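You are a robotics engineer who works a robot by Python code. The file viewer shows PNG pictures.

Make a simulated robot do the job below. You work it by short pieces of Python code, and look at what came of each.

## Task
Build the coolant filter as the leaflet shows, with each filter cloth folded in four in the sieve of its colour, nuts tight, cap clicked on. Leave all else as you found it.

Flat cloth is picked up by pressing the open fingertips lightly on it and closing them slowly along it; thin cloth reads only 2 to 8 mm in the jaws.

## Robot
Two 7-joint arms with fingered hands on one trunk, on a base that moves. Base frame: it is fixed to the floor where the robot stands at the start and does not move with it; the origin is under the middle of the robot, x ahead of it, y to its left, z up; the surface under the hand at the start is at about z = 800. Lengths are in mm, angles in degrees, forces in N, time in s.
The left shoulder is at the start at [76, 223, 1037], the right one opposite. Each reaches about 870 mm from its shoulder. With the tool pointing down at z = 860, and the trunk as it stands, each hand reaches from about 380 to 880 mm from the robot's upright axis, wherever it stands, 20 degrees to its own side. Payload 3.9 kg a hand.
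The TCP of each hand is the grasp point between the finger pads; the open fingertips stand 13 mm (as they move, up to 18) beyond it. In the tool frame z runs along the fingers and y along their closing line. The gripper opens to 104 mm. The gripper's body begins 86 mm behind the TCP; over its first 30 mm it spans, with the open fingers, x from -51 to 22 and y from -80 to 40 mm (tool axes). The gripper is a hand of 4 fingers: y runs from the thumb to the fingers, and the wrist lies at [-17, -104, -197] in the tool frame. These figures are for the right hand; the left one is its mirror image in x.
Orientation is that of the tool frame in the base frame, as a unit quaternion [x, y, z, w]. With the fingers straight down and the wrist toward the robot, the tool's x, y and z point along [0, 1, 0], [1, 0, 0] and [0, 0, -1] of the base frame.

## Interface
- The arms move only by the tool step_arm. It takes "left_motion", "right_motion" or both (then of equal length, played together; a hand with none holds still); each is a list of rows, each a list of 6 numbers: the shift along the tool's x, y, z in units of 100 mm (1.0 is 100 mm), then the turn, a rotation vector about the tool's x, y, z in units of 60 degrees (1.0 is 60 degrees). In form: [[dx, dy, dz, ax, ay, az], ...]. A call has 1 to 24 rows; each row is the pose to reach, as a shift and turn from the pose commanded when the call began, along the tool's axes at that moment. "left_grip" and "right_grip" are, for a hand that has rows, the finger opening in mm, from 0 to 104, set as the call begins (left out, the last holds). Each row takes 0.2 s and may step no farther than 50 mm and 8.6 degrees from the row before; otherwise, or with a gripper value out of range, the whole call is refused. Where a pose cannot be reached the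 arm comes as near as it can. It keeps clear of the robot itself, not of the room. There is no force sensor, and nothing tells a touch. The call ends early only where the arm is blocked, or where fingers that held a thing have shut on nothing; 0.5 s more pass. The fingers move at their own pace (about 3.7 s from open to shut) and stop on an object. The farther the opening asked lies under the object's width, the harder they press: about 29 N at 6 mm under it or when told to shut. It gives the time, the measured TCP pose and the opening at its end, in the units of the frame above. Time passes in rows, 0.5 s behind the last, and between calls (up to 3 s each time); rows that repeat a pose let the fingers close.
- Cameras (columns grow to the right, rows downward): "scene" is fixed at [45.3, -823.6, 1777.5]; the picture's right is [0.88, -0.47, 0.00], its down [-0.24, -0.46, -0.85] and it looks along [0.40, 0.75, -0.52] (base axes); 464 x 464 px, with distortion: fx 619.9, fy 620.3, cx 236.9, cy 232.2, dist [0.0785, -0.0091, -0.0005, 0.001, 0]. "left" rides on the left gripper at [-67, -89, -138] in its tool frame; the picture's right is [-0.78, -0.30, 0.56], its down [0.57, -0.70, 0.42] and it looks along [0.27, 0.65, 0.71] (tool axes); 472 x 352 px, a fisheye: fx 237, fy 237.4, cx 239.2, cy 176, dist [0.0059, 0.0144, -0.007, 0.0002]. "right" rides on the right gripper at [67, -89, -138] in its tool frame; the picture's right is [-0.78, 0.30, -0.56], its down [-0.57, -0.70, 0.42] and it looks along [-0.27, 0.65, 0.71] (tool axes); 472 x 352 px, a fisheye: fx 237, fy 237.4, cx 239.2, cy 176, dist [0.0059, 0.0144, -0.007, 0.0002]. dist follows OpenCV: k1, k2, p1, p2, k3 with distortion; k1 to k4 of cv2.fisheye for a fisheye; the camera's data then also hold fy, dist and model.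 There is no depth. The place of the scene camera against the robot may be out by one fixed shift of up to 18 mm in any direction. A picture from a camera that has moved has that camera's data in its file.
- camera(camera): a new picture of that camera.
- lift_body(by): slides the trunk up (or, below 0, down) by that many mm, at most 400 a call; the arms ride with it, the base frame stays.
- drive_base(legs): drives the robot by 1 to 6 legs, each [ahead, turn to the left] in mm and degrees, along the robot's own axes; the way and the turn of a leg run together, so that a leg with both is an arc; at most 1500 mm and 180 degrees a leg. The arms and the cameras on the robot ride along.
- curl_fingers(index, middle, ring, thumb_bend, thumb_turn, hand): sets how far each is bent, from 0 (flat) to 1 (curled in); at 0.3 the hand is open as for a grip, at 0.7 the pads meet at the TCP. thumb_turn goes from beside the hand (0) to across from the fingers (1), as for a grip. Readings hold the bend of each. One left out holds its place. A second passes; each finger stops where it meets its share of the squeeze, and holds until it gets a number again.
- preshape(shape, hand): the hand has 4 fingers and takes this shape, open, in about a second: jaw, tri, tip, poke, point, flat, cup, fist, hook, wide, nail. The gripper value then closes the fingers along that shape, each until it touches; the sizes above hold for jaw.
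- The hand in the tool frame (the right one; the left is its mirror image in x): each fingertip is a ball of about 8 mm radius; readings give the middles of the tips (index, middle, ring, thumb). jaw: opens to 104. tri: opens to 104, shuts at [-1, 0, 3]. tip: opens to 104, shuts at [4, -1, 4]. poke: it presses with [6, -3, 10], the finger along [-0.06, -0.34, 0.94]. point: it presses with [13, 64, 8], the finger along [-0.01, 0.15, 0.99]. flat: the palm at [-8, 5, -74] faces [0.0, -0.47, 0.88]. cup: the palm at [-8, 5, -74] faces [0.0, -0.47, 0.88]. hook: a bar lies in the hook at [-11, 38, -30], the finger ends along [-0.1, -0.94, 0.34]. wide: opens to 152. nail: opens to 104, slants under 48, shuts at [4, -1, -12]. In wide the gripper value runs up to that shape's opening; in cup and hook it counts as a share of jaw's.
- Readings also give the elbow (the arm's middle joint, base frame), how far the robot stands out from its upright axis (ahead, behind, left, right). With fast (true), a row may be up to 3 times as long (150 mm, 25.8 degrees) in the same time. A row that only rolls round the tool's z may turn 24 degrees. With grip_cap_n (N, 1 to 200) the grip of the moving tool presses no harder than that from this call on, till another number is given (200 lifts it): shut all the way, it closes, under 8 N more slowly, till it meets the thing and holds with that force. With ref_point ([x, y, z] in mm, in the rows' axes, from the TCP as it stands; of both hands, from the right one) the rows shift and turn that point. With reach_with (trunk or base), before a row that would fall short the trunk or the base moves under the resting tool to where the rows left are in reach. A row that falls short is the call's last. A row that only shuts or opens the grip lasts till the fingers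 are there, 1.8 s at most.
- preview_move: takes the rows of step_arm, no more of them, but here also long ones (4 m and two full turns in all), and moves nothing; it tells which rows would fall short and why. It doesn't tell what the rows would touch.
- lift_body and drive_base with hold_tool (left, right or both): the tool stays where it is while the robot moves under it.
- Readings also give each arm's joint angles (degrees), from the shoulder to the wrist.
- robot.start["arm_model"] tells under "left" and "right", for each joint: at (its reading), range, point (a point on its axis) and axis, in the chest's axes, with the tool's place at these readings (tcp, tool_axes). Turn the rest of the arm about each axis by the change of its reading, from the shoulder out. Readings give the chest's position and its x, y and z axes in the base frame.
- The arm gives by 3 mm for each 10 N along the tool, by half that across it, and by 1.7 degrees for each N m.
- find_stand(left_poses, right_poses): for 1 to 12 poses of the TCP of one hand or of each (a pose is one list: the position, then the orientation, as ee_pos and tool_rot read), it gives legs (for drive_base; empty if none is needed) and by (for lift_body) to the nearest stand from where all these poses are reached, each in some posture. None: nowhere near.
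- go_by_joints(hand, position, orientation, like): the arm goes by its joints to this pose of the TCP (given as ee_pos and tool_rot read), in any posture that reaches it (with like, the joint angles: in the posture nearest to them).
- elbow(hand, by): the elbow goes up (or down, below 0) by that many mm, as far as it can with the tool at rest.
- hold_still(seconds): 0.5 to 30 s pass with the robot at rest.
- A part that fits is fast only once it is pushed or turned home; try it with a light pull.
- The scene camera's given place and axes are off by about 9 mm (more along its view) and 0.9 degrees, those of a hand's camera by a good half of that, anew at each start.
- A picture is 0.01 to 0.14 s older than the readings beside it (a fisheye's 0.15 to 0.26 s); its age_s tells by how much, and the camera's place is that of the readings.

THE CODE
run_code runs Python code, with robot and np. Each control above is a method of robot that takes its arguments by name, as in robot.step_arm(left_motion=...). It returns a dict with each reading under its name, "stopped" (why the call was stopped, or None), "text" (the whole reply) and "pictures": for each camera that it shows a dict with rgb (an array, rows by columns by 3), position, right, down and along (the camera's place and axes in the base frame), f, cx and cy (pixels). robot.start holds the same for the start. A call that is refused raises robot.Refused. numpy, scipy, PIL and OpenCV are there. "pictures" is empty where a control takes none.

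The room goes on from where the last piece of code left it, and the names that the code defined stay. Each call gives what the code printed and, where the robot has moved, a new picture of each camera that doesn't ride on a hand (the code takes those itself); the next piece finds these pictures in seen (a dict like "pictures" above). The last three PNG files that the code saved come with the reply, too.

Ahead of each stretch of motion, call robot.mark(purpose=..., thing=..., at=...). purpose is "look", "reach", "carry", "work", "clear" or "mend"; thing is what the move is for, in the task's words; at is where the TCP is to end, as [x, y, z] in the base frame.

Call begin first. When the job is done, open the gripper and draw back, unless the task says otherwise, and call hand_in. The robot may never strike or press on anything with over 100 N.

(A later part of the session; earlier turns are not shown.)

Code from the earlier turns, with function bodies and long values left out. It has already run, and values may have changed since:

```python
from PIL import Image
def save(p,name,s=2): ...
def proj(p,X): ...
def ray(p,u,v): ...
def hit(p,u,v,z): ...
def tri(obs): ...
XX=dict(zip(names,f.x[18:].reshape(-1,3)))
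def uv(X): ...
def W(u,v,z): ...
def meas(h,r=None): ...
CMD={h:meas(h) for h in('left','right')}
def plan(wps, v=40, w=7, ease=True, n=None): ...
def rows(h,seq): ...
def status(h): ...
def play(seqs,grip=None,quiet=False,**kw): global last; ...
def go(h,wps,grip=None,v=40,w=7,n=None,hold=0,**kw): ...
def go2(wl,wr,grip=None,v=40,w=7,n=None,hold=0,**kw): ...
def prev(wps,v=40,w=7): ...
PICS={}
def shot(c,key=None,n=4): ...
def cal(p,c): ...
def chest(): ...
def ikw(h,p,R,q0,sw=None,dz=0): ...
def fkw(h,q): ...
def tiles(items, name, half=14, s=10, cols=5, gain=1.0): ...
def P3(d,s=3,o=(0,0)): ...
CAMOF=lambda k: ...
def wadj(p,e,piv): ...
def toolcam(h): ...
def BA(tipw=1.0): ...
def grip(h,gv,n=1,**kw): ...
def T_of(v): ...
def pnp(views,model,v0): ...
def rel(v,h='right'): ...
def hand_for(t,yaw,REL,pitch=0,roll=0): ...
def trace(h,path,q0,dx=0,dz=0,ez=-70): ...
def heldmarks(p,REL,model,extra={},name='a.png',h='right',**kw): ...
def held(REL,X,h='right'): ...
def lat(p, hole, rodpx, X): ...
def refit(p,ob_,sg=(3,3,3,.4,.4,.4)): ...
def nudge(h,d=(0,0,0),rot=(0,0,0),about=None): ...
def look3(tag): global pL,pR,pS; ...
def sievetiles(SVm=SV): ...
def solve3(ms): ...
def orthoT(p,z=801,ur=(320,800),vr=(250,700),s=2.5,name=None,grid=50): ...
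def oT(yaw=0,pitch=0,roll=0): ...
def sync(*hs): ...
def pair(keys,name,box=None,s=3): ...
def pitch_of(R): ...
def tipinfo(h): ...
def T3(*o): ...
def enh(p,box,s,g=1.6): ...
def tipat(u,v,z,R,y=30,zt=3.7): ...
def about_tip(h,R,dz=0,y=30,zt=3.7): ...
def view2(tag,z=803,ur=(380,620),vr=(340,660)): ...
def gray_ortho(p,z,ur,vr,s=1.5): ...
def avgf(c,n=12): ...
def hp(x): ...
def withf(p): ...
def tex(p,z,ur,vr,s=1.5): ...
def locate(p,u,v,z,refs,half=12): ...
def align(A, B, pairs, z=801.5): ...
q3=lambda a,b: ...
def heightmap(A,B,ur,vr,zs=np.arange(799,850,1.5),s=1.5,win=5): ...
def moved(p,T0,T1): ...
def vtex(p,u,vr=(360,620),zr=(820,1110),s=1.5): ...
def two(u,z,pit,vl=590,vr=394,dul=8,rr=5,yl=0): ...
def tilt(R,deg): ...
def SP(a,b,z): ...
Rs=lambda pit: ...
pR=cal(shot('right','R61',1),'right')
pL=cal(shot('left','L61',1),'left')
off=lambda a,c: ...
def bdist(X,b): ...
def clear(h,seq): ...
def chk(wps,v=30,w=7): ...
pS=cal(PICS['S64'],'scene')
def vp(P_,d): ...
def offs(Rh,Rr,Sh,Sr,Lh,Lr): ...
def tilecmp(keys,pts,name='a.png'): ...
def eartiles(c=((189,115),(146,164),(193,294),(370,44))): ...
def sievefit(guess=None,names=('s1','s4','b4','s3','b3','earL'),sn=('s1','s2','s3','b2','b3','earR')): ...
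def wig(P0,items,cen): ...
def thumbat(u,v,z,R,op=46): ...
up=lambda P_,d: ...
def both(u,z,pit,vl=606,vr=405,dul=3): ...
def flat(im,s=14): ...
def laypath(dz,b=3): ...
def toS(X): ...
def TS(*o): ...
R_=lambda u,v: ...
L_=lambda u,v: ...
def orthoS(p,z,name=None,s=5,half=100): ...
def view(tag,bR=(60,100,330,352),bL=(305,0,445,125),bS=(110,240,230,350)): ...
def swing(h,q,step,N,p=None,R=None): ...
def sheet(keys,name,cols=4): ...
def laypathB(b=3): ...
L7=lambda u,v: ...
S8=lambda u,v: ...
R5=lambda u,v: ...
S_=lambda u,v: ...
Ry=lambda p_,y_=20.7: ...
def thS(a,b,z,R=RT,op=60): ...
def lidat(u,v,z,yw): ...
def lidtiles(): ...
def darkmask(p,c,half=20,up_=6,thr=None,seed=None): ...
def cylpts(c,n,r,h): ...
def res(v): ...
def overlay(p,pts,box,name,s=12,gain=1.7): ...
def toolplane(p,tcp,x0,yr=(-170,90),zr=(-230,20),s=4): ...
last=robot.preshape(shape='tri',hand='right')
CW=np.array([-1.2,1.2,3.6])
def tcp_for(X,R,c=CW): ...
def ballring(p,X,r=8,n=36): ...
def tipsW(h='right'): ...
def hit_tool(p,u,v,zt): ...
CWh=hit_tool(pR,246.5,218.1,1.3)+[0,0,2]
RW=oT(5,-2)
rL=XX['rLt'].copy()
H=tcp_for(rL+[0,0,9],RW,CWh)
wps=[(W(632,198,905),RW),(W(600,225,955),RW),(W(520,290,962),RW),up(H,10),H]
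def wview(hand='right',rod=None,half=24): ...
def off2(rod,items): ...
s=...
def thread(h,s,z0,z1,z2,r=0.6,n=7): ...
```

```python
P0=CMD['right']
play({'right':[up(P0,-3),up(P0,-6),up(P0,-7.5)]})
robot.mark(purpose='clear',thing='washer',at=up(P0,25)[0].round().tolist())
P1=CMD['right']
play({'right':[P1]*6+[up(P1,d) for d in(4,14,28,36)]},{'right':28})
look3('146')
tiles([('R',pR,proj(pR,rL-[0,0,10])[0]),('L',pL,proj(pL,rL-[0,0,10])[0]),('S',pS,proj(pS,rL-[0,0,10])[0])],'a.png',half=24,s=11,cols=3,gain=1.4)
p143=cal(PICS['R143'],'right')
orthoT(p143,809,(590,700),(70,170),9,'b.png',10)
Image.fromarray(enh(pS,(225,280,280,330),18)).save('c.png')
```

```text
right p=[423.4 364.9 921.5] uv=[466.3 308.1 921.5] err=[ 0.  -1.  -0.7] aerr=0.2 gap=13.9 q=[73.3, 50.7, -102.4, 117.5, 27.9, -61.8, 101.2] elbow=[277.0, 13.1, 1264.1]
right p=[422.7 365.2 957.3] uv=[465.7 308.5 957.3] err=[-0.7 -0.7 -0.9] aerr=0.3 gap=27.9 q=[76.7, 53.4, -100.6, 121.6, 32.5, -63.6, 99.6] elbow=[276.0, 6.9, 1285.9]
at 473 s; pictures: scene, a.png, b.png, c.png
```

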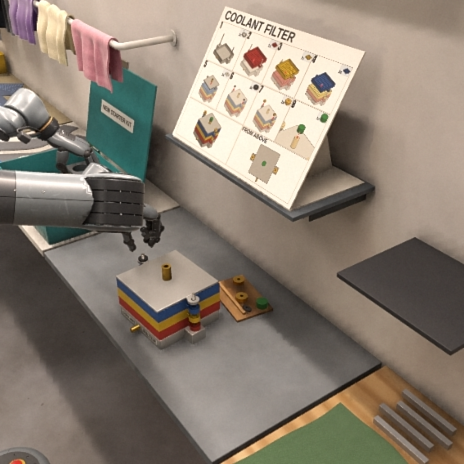

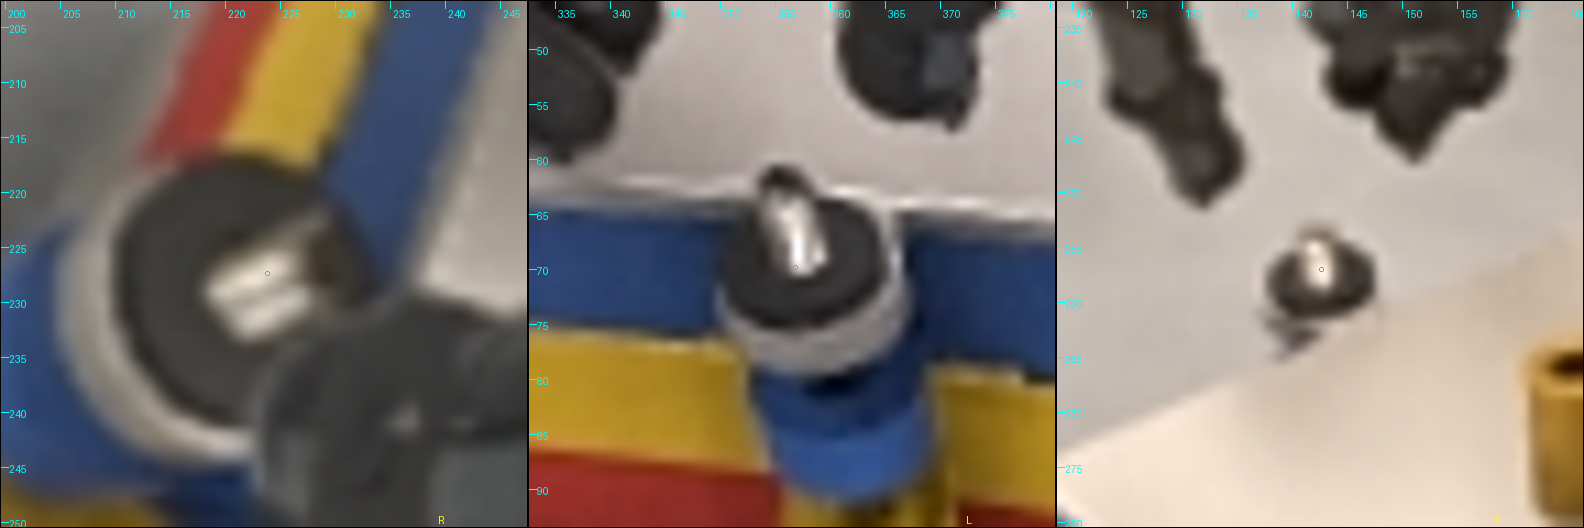

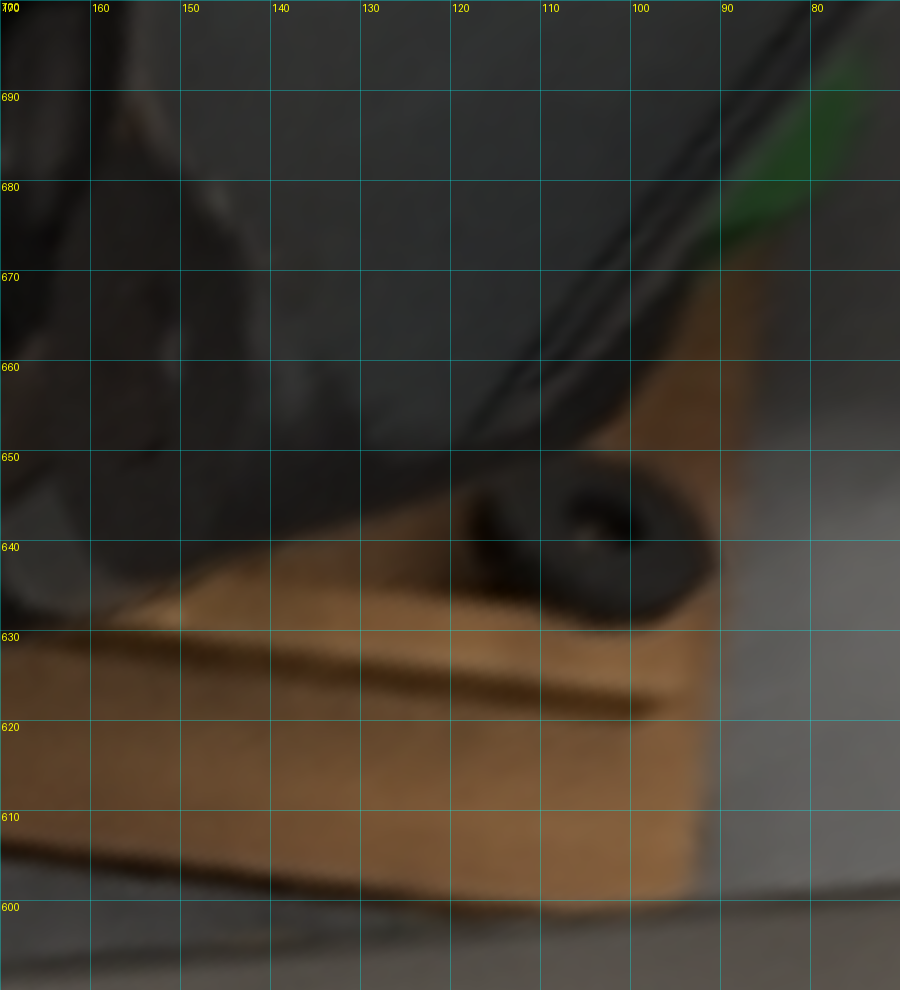

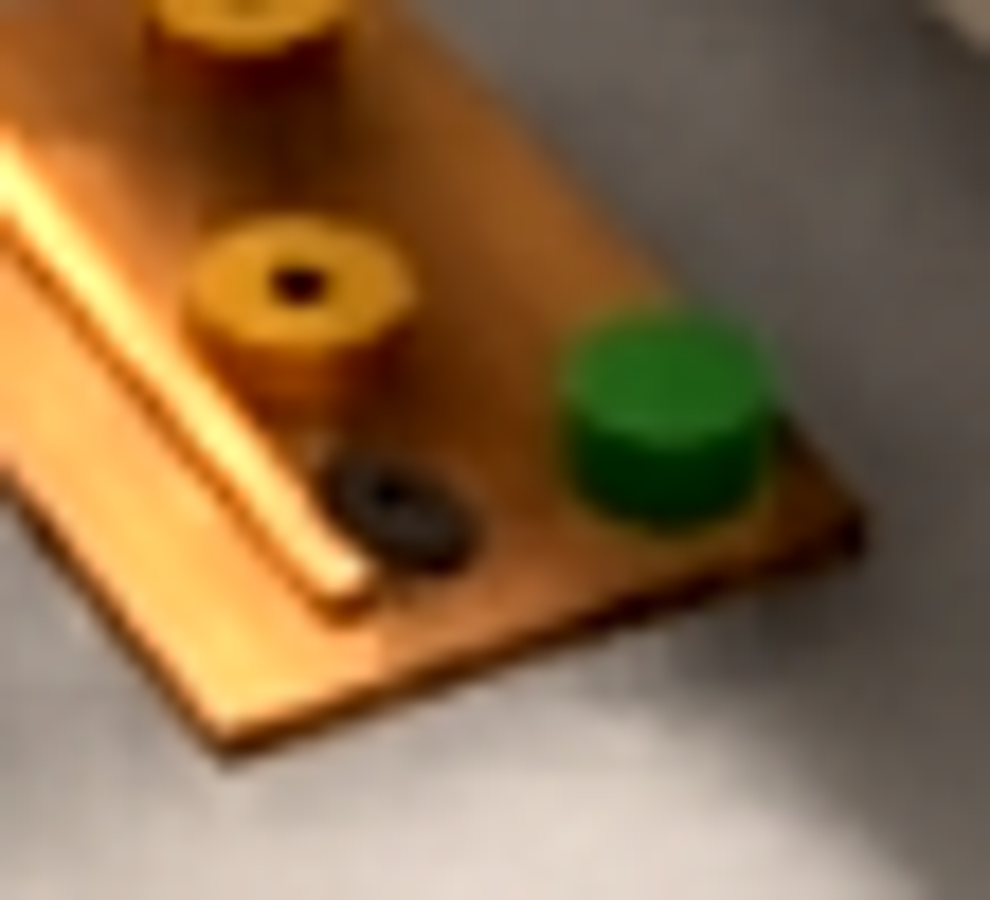

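```python
RW=oT(8,-2)
IDX=np.array([9.3,21,3.9])
Gi=tcp_for(W(643,108,817),RW,IDX)
wps=[(W(540,275,966),oT(6,-2)),(W(605,175,950),RW),(W(622,110,900),RW),up(Gi,45),up(Gi,18)]
chk({'right':wps},v=25,w=5)
robot.mark(purpose='reach',thing='washer',at=Gi[0].round().tolist())
go('right',wps,v=26,w=5)
look3('147'); save(pR,'b.png',2)
print([uv(x) for x in tipsW()[[0,1,3]]])
overlay(pR,np.concatenate([ballring(pR,x,7.5) for x in tipsW()[[0,1,3]]]),(185,160,285,265),'a.png',s=10,gain=2.0)
Image.fromarray(enh(pS,(220,275,280,335),16)).save('c.png')
```

```text
right close: {('thumbbase', 'stack'): 3}
15 rows; every row is in reach
right fingertips at the last pose, as now bent (base frame): [[624.0, 187.0, 835.0], [630.0, 168.0, 835.0], [609.0, 143.0, 894.0], [584.0, 167.0, 837.0]]
right p=[605.5 172.6 839.1] uv=[622.5  94.3 839.1] err=[-0.9 -1.8 -0.5] aerr=0.3 gap=27.9 q=[65.9, 52.8, -103.7, 75.9, 46.5, -21.9, 66.1] elbow=[261.0, -6.9, 1238.0]
[array([642.6, 106.1, 834.8]), array([646. ,  86.5, 834.6]), array([599.6,  91.4, 837.2])]
at 476 s; pictures: scene, b.png, a.png, c.png
```

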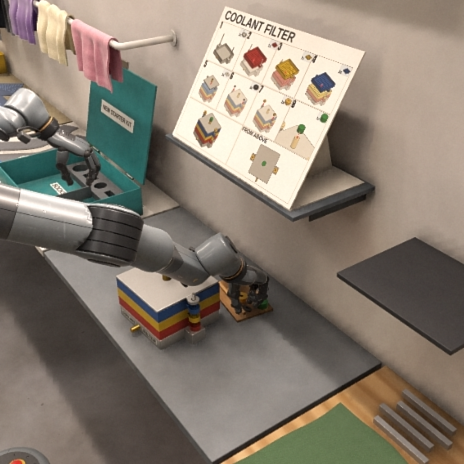

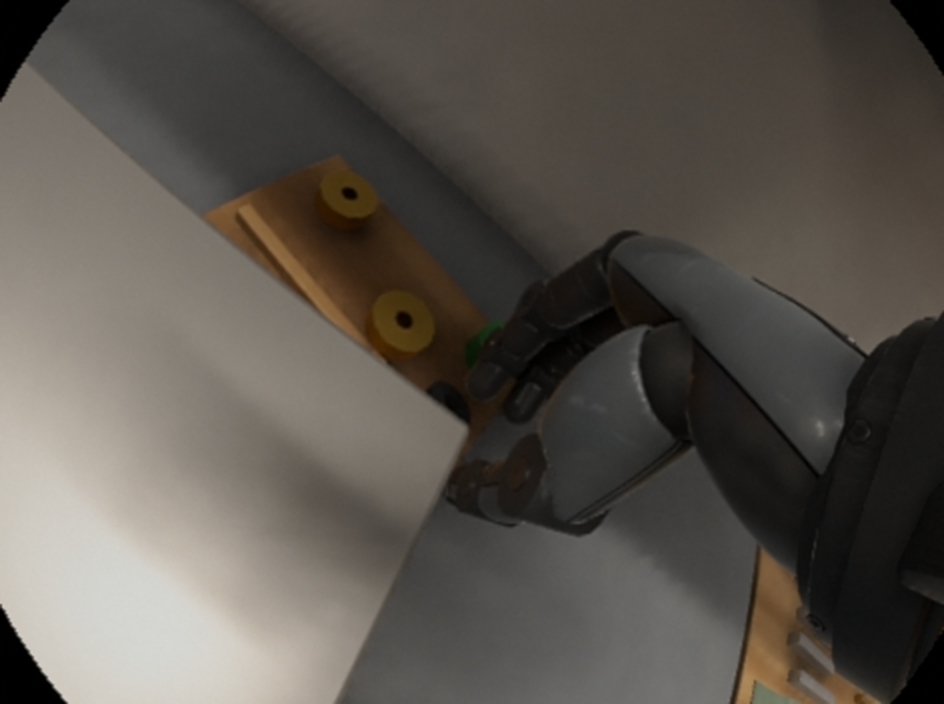

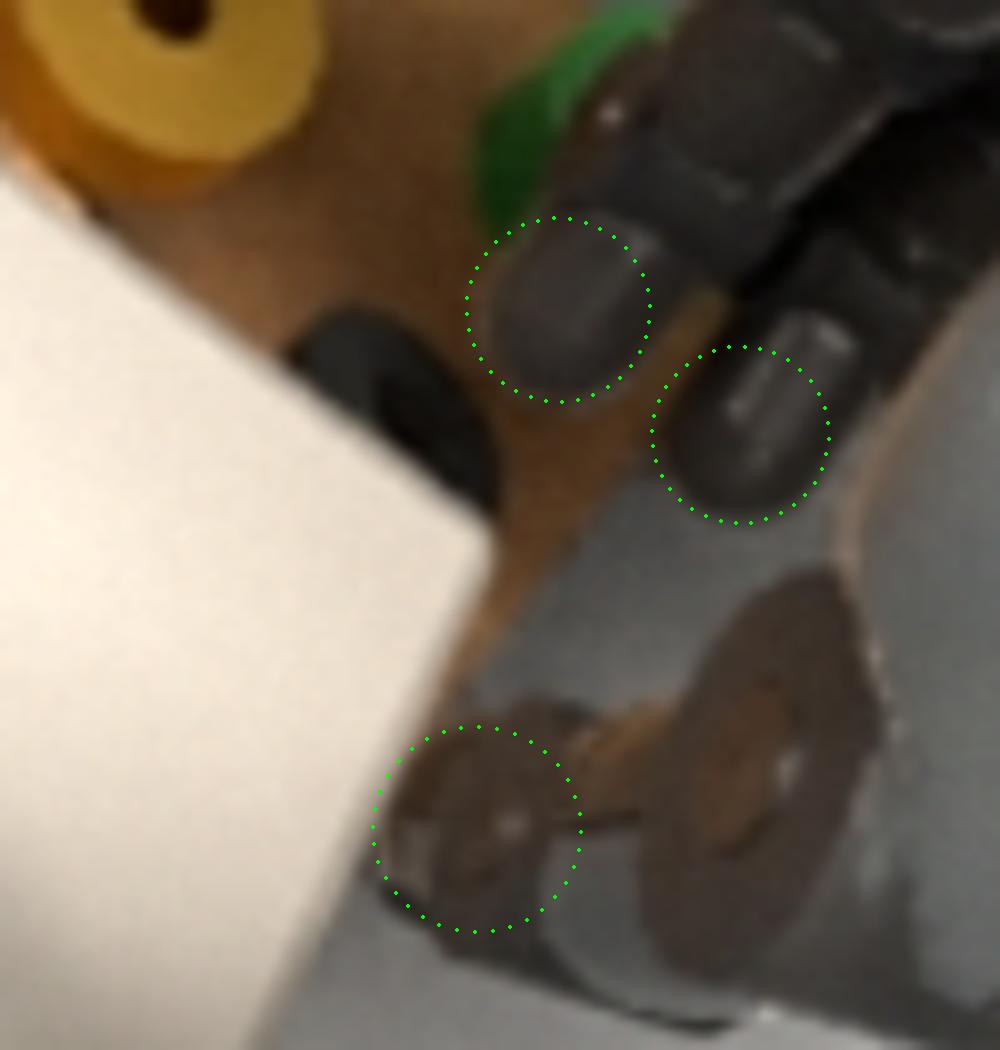

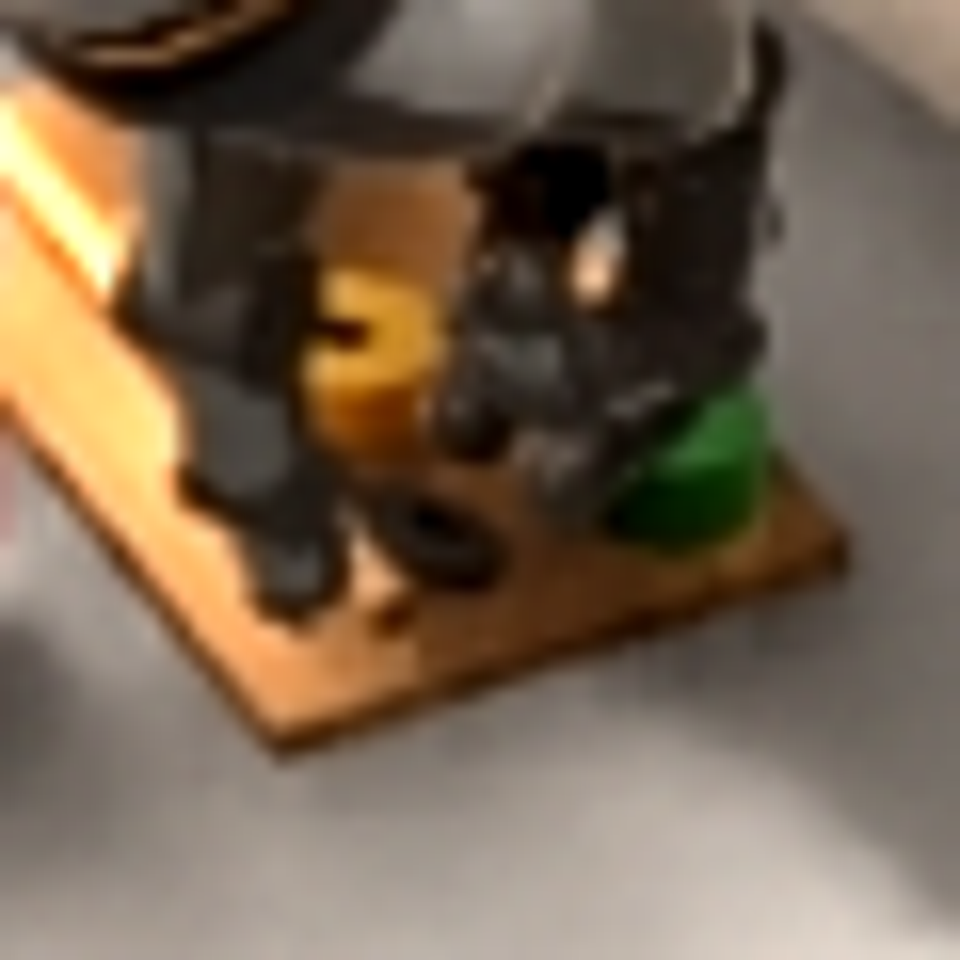

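```python
import inspect
print(status())
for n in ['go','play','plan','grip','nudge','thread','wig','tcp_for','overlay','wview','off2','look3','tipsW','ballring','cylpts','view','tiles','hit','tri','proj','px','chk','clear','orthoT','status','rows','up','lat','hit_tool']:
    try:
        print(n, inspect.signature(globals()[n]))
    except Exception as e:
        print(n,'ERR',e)
print(IDX, CW, CWh, Gi, uv(Gi))
```

```text
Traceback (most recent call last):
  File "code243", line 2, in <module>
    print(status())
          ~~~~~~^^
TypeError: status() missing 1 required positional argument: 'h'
at 476 s; pictures: none, as the robot has not moved
```

```python
print(status('right')); print(status('left'))
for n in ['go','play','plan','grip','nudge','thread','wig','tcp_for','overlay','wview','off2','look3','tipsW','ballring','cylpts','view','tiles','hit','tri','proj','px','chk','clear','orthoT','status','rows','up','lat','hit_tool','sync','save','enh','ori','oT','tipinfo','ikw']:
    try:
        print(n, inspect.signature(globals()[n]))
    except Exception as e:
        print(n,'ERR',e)
print(IDX, CW, CWh, Gi, uv(Gi))
print(last.keys())
print(last['text'])
```

```text
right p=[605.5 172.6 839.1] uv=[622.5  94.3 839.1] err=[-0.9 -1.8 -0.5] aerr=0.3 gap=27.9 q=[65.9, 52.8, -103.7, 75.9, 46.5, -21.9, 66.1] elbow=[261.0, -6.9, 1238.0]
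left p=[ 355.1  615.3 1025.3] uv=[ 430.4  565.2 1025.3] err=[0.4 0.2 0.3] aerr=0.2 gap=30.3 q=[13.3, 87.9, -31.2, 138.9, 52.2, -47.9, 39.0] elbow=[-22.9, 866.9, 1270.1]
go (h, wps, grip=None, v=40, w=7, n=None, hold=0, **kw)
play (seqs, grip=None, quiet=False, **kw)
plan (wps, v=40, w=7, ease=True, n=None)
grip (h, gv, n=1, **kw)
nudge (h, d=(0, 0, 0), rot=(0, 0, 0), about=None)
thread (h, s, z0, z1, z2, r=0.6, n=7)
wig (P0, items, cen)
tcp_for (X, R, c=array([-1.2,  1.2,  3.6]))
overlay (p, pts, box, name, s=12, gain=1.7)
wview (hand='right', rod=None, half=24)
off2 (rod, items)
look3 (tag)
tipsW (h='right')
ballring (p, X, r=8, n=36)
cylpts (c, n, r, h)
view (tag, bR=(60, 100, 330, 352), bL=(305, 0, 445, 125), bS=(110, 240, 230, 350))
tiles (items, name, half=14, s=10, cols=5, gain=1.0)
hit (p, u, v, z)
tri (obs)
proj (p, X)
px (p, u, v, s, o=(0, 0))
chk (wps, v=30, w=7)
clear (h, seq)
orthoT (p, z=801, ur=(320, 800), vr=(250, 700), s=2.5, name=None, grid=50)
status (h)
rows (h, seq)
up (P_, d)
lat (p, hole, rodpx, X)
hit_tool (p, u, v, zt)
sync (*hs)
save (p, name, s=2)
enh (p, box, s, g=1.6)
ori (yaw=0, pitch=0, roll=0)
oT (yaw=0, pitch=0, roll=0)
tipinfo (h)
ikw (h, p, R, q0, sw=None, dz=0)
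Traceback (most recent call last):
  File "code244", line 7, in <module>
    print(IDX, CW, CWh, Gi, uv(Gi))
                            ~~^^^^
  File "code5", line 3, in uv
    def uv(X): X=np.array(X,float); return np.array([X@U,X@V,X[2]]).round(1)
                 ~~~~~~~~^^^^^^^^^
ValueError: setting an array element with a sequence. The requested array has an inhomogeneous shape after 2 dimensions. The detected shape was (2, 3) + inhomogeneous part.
at 476 s; pictures: none, as the robot has not moved
```

```python
print(IDX, CW, CWh, Gi)
print(last['text'])
look3('148')
save(pR,'r148.png',2); save(pS,'s148.png',2); save(pL,'l148.png',2)
```

```text
[ 9.3 21.   3.9] [-1.2  1.2  3.6] [-3.3833902   0.78537354  3.3       ] (array([606.40708568, 174.35471596, 821.63051366]), array([[-0.26387305,  0.96396984, -0.03366257],
       [ 0.96455742,  0.26371231, -0.00920904],
       [ 0.        , -0.0348995 , -0.99939083]]))
time_s: 476.4
left_ee_pos: [355.1, 615.3, 1025.3]
left_tool_rot: [0.822, 0.569, -0.001, 0.001]
left_finger_gap: 30.3
left_shape: jaw
left_bend: [0.59, 0.59, 0.59, 0.58, 1.0]
left_fingertips: [[-8.8, 23.1, 3.8], [10.7, 21.6, 4.2], [31.5, 22.2, 0.9], [-0.4, -24.5, 3.8]]
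left_joint angles: [13.3, 87.9, -31.2, 138.9, 52.2, -47.9, 39.0]
left_elbow: [-22.9, 866.9, 1270.1]
right_ee_pos: [605.5, 172.6, 839.1]
right_tool_rot: [0.606, 0.795, -0.016, -0.011]
right_finger_gap: 27.9
right_shape: tri
right_bend: [0.6, 0.59, 0.95, 0.59, 1.0]
right_fingertips: [[8.9, 21.7, 3.4], [-11.0, 22.3, 3.7], [-30.9, -7.1, -53.6], [0.4, -23.0, 2.8]]
right_joint angles: [65.9, 52.8, -103.7, 75.9, 46.5, -21.9, 66.1]
right_elbow: [261.0, -6.9, 1238.0]
right joints allow a turn about the tool's z of: [100.0, -10.0]
trunk travel left (down, up): [-741.0, 199.0]
robot x, y, heading: [-95.1, 350.8, 6.1]
stands out: [740.0, 240.0, 580.0, 470.0]
chest position: [-93.7, 348.2, 1287.4]
chest axes: [[0.9946, 0.1042, -0.0001], [-0.1042, 0.9946, 0.0], [0.0001, 0.0001, 1.0]]
at 476 s; pictures: r148.png, s148.png, l148.png
```

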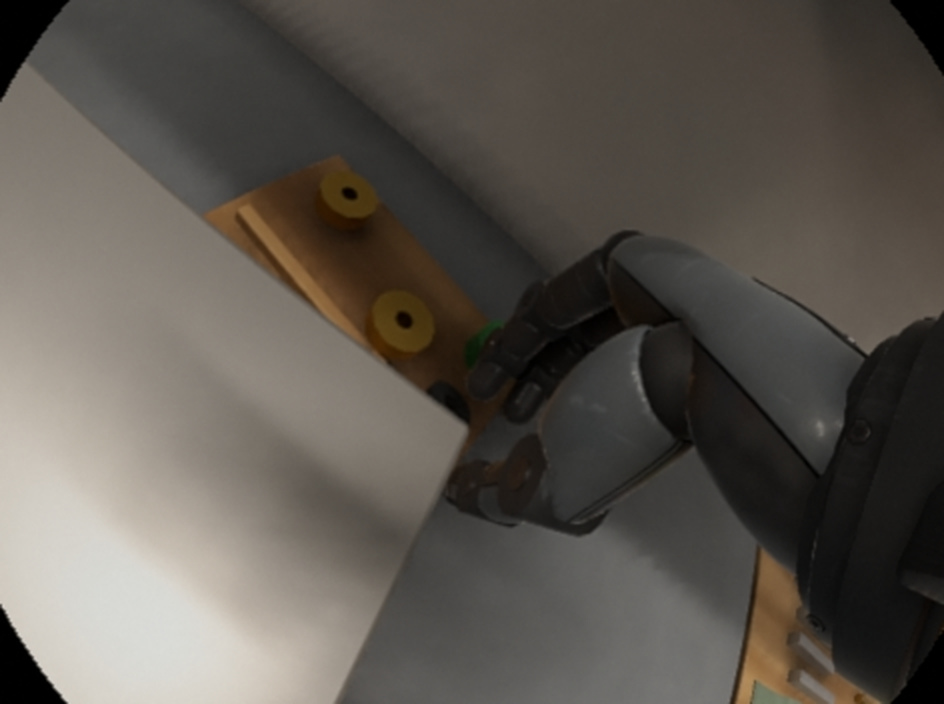

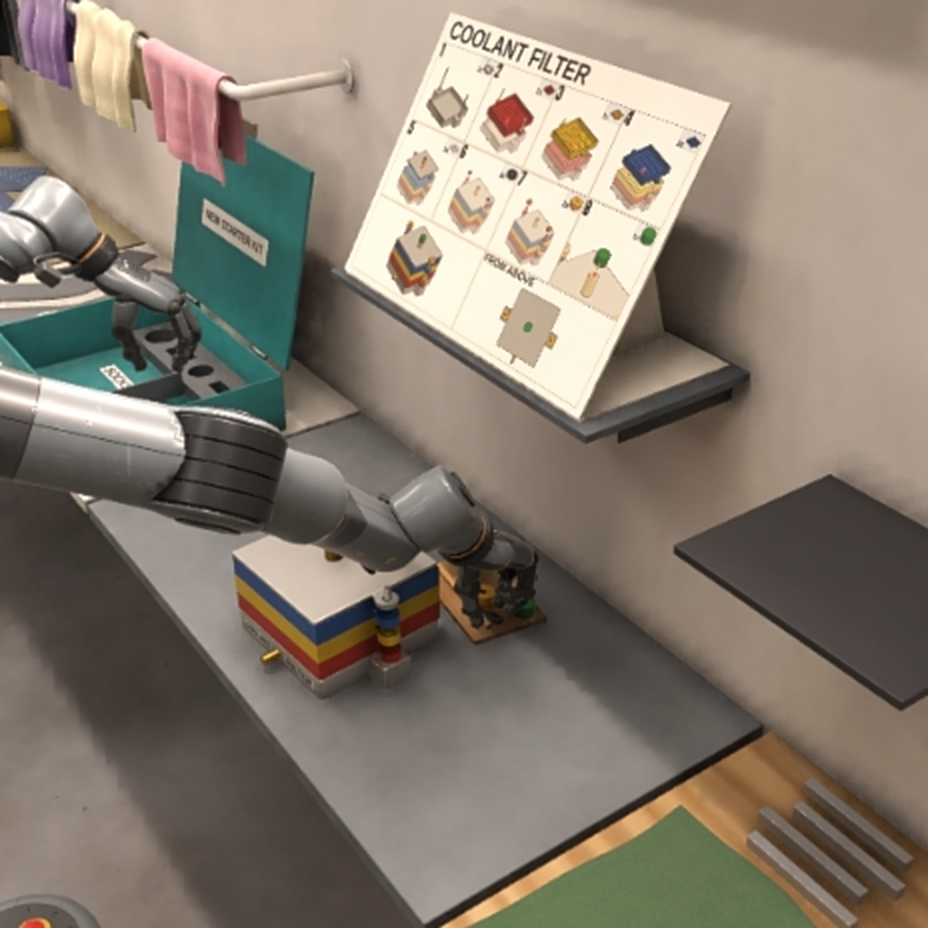

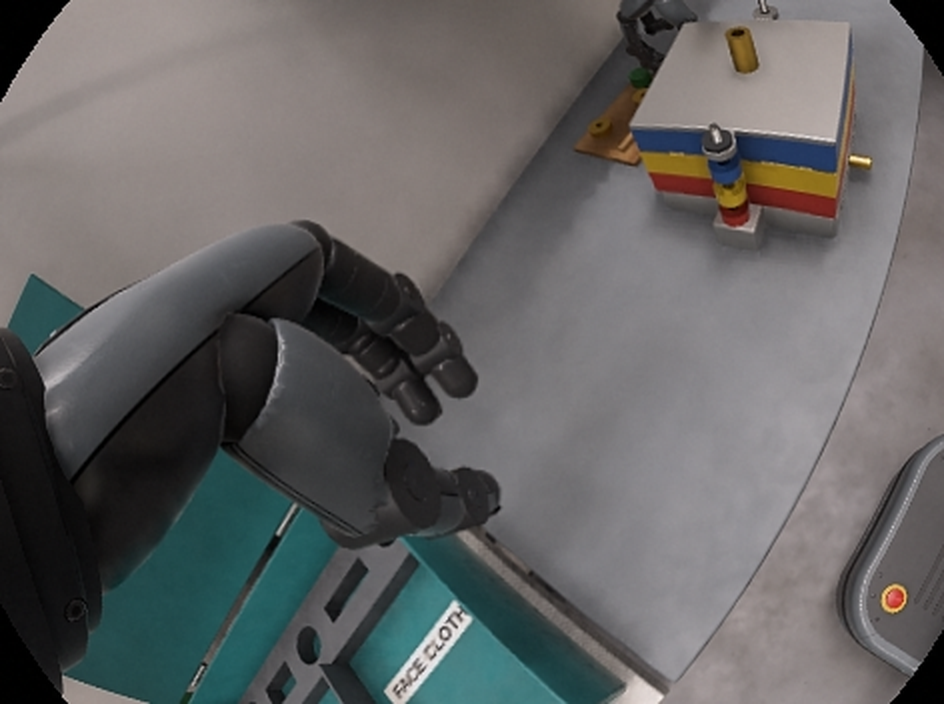

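```python
T=tipsW(); print([uv(t) for t in T])
wc=W(640,108,810)
n=np.array([np.sin(np.radians(21)),0,np.cos(np.radians(21))])
pts=np.r_[cylpts(wc,n,11.5,4),ballring(pR,T[0],7.5),ballring(pR,T[1],7.5),ballring(pR,T[3],7.5)]
overlay(pR,pts,(180,140,290,260),'a.png',s=8,gain=2.4)
overlay(pR,np.zeros((1,3)),(180,140,290,260),'b.png',s=8,gain=2.4)
pts=np.r_[cylpts(wc,n,11.5,4),ballring(pS,T[0],7.5),ballring(pS,T[1],7.5),ballring(pS,T[3],7.5)]
im1=overlay(pS,pts,(215,275,285,330),None,s=10,gain=1.6); im2=overlay(pS,np.array([[600,0,0.]]),(215,275,285,330),None,s=10,gain=1.6)
o=Image.new('RGB',(1400,550)); o.paste(im1,(0,0)); o.paste(im2,(700,0)); o.save('c.png')
```

```text
[array([642.6, 106.1, 834.8]), array([646. ,  86.5, 834.6]), array([621.9,  63.1, 893. ]), array([599.6,  91.4, 837.2])]
at 476 s; pictures: a.png, b.png, c.png
```

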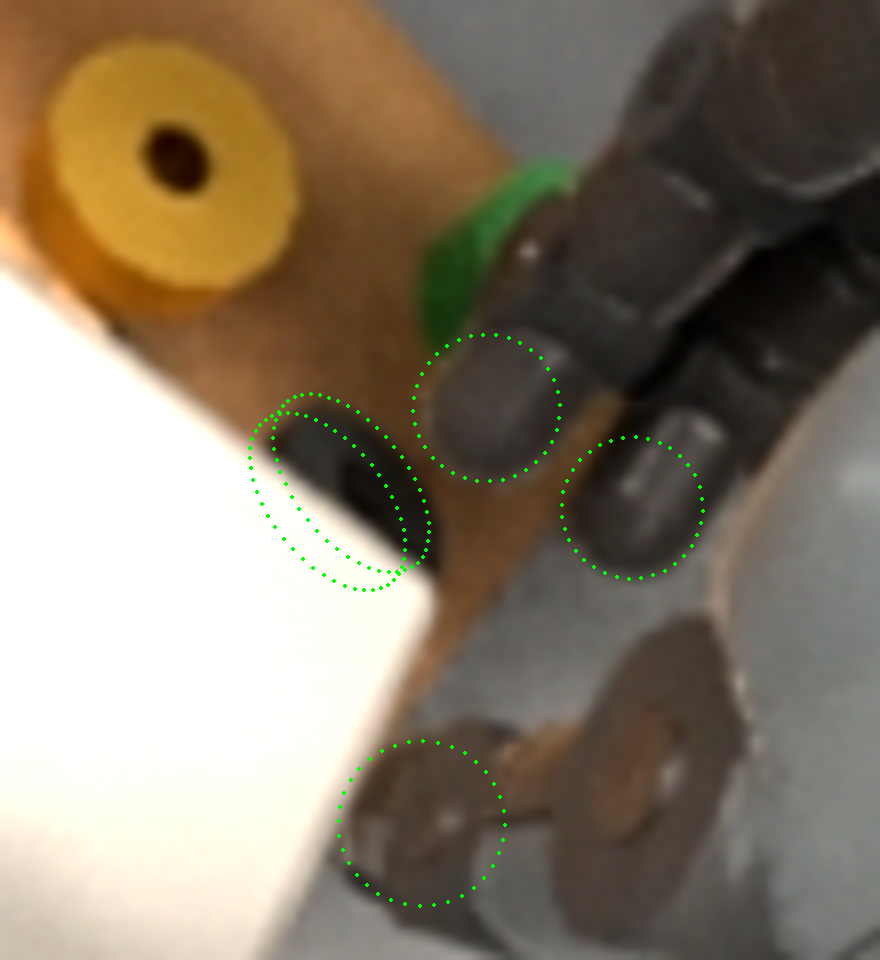

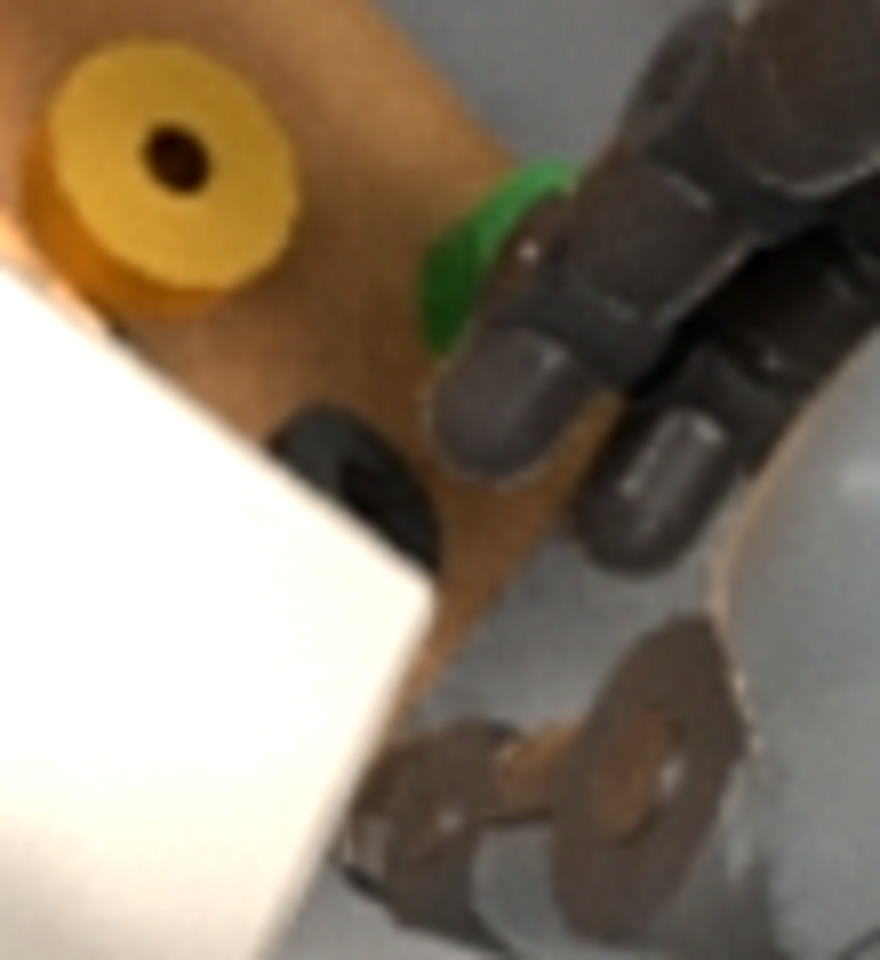

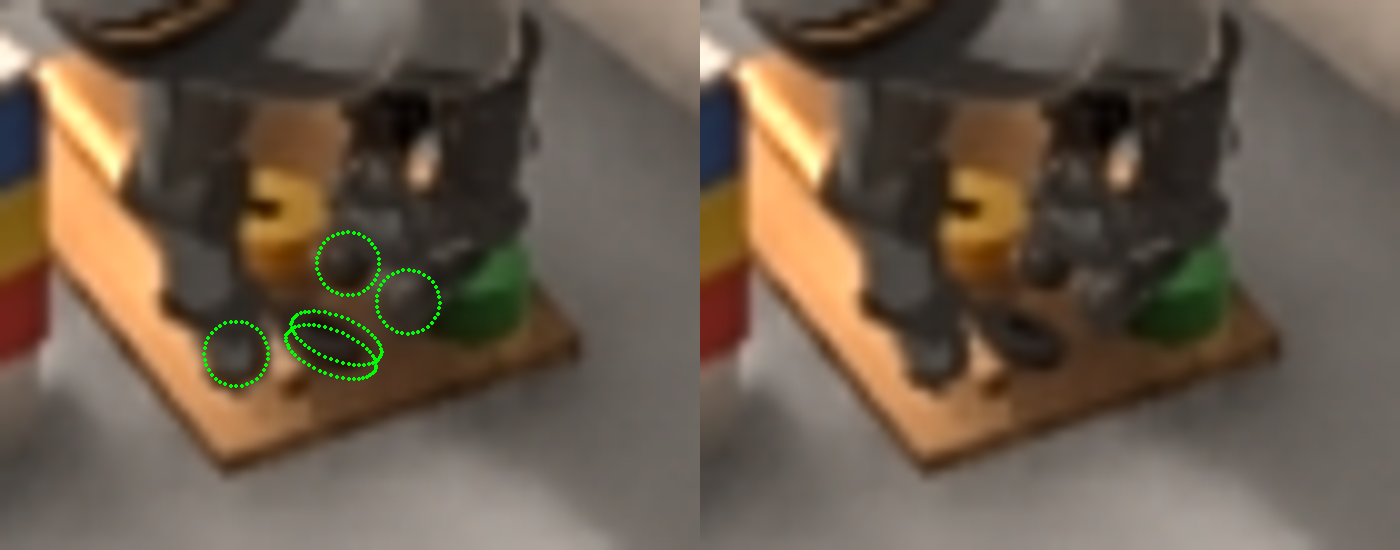

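```python
t,R=meas('right'); err=t-CMD['right'][0]
IDX=np.array(last['right_fingertips'][0])
RW=oT(10,-2)
Gi=tcp_for(W(643,107.3,817.8)-err*[1,1,0.5],RW,IDX)
print(clear('right',[Gi,(Gi[0]+[-18,0,4],RW)]))
robot.mark(purpose='mend',thing='black washer',at=[float(x) for x in Gi[0]])
go('right',[Gi],v=5,hold=1)
print(last['right_fingertips'],last['right_bend']); T=tipsW(); print([uv(t) for t in T])
look3('149')
def wv2(wc,n,bR=(180,120,300,240)):
    T=tipsW()
    pts=np.r_[cylpts(wc,n,11.5,4),ballring(pR,T[0],7.5)]
    im1=overlay(pR,pts,bR,None,s=6,gain=2.4); im2=overlay(pR,np.array([[600,0,0.]]),bR,None,s=6,gain=2.4)
    o=Image.new('RGB',(im1.width*2,im1.height)); o.paste(im1,(0,0)); o.paste(im2,(im1.width,0)); o.save('a.png')
    pts=np.r_[cylpts(wc,n,11.5,4),ballring(pS,T[0],7.5),ballring(pS,T[1],7.5),ballring(pS,T[3],7.5)]
    im1=overlay(pS,pts,(215,275,285,330),None,s=10,gain=1.6); im2=overlay(pS,np.array([[600,0,0.]]),(215,275,285,330),None,s=10,gain=1.6)
    o=Image.new('RGB',(1400,550)); o.paste(im1,(0,0)); o.paste(im2,(700,0)); o.save('c.png')
wv2(wc,n)
```

```text
{('thumbbase', 'stack'): -5}
right p=[607.7 173.7 825.1] uv=[624.8  95.1 825.1] err=[ 0.6 -1.3  2.9] aerr=0.3 gap=27.9 q=[64.6, 50.6, -104.0, 72.2, 47.0, -19.2, 64.1] elbow=[262.1, 0.0, 1226.8]
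[[8.9, 21.7, 3.4], [-11.0, 22.3, 3.7], [-30.9, -7.1, -53.6], [0.4, -23.0, 2.8]] [0.6, 0.59, 0.95, 0.59, 1.0]
[array([644.6, 107.5, 821. ]), array([648.6,  88. , 820.7]), array([624.8,  63.8, 878.9]), array([602. ,  91.5, 823. ])]
at 479 s; pictures: scene, a.png, c.png
```

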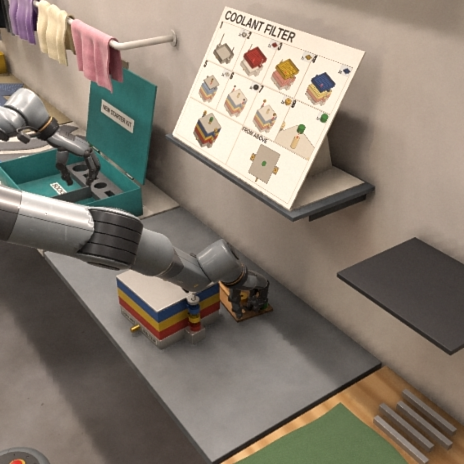

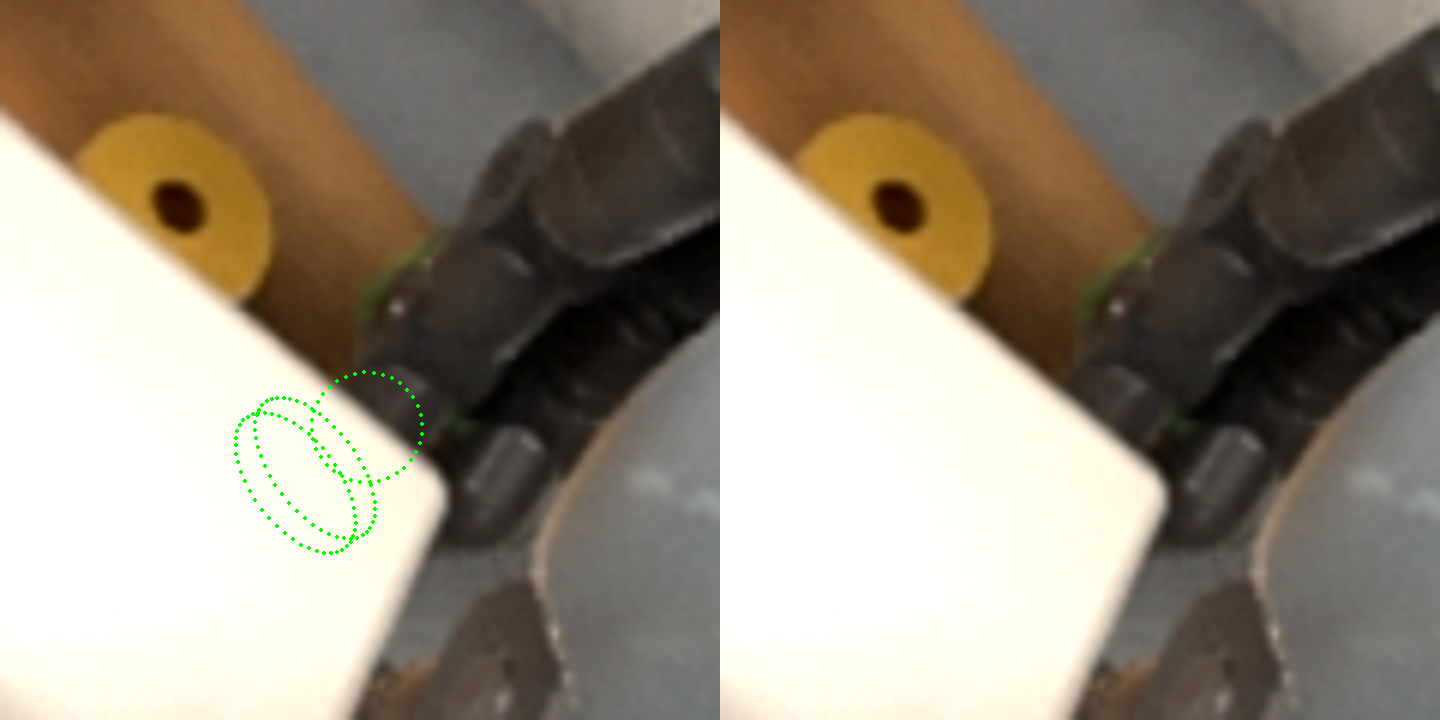

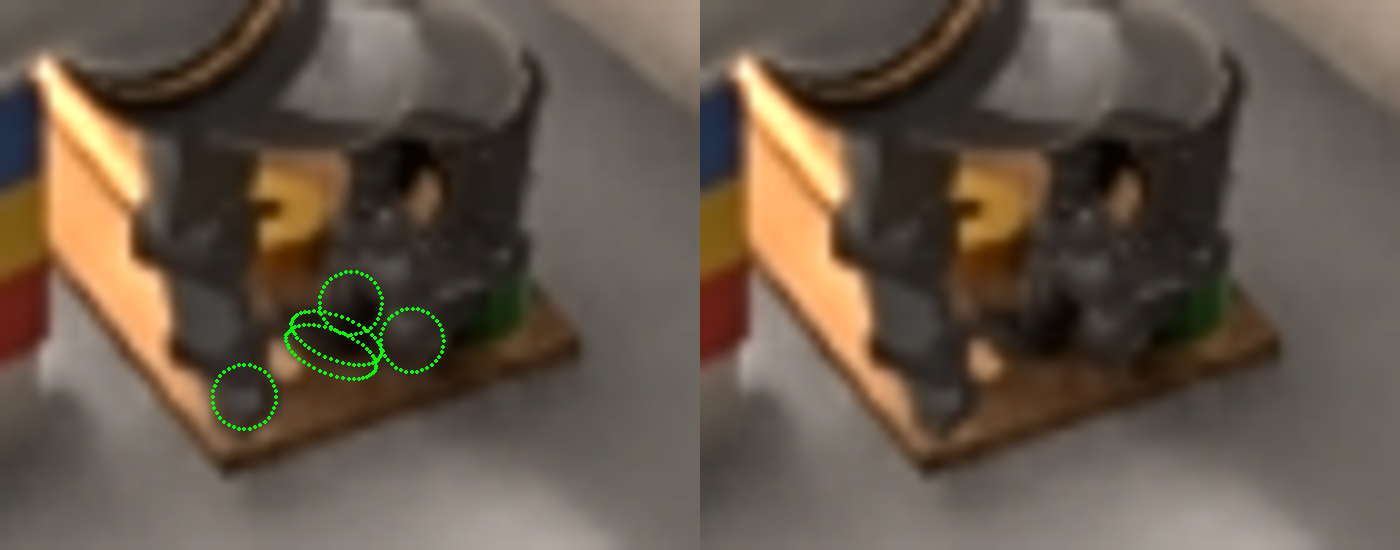

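```python
Image.fromarray(enh(pL,(280,0,440,100),8)).save('a.png')
Image.fromarray(enh(pS,(140,220,290,350),8)).save('b.png')
Image.fromarray(enh(pR,(120,100,360,330),5)).save('c.png')
```

```text
at 479 s; pictures: a.png, b.png, c.png
```

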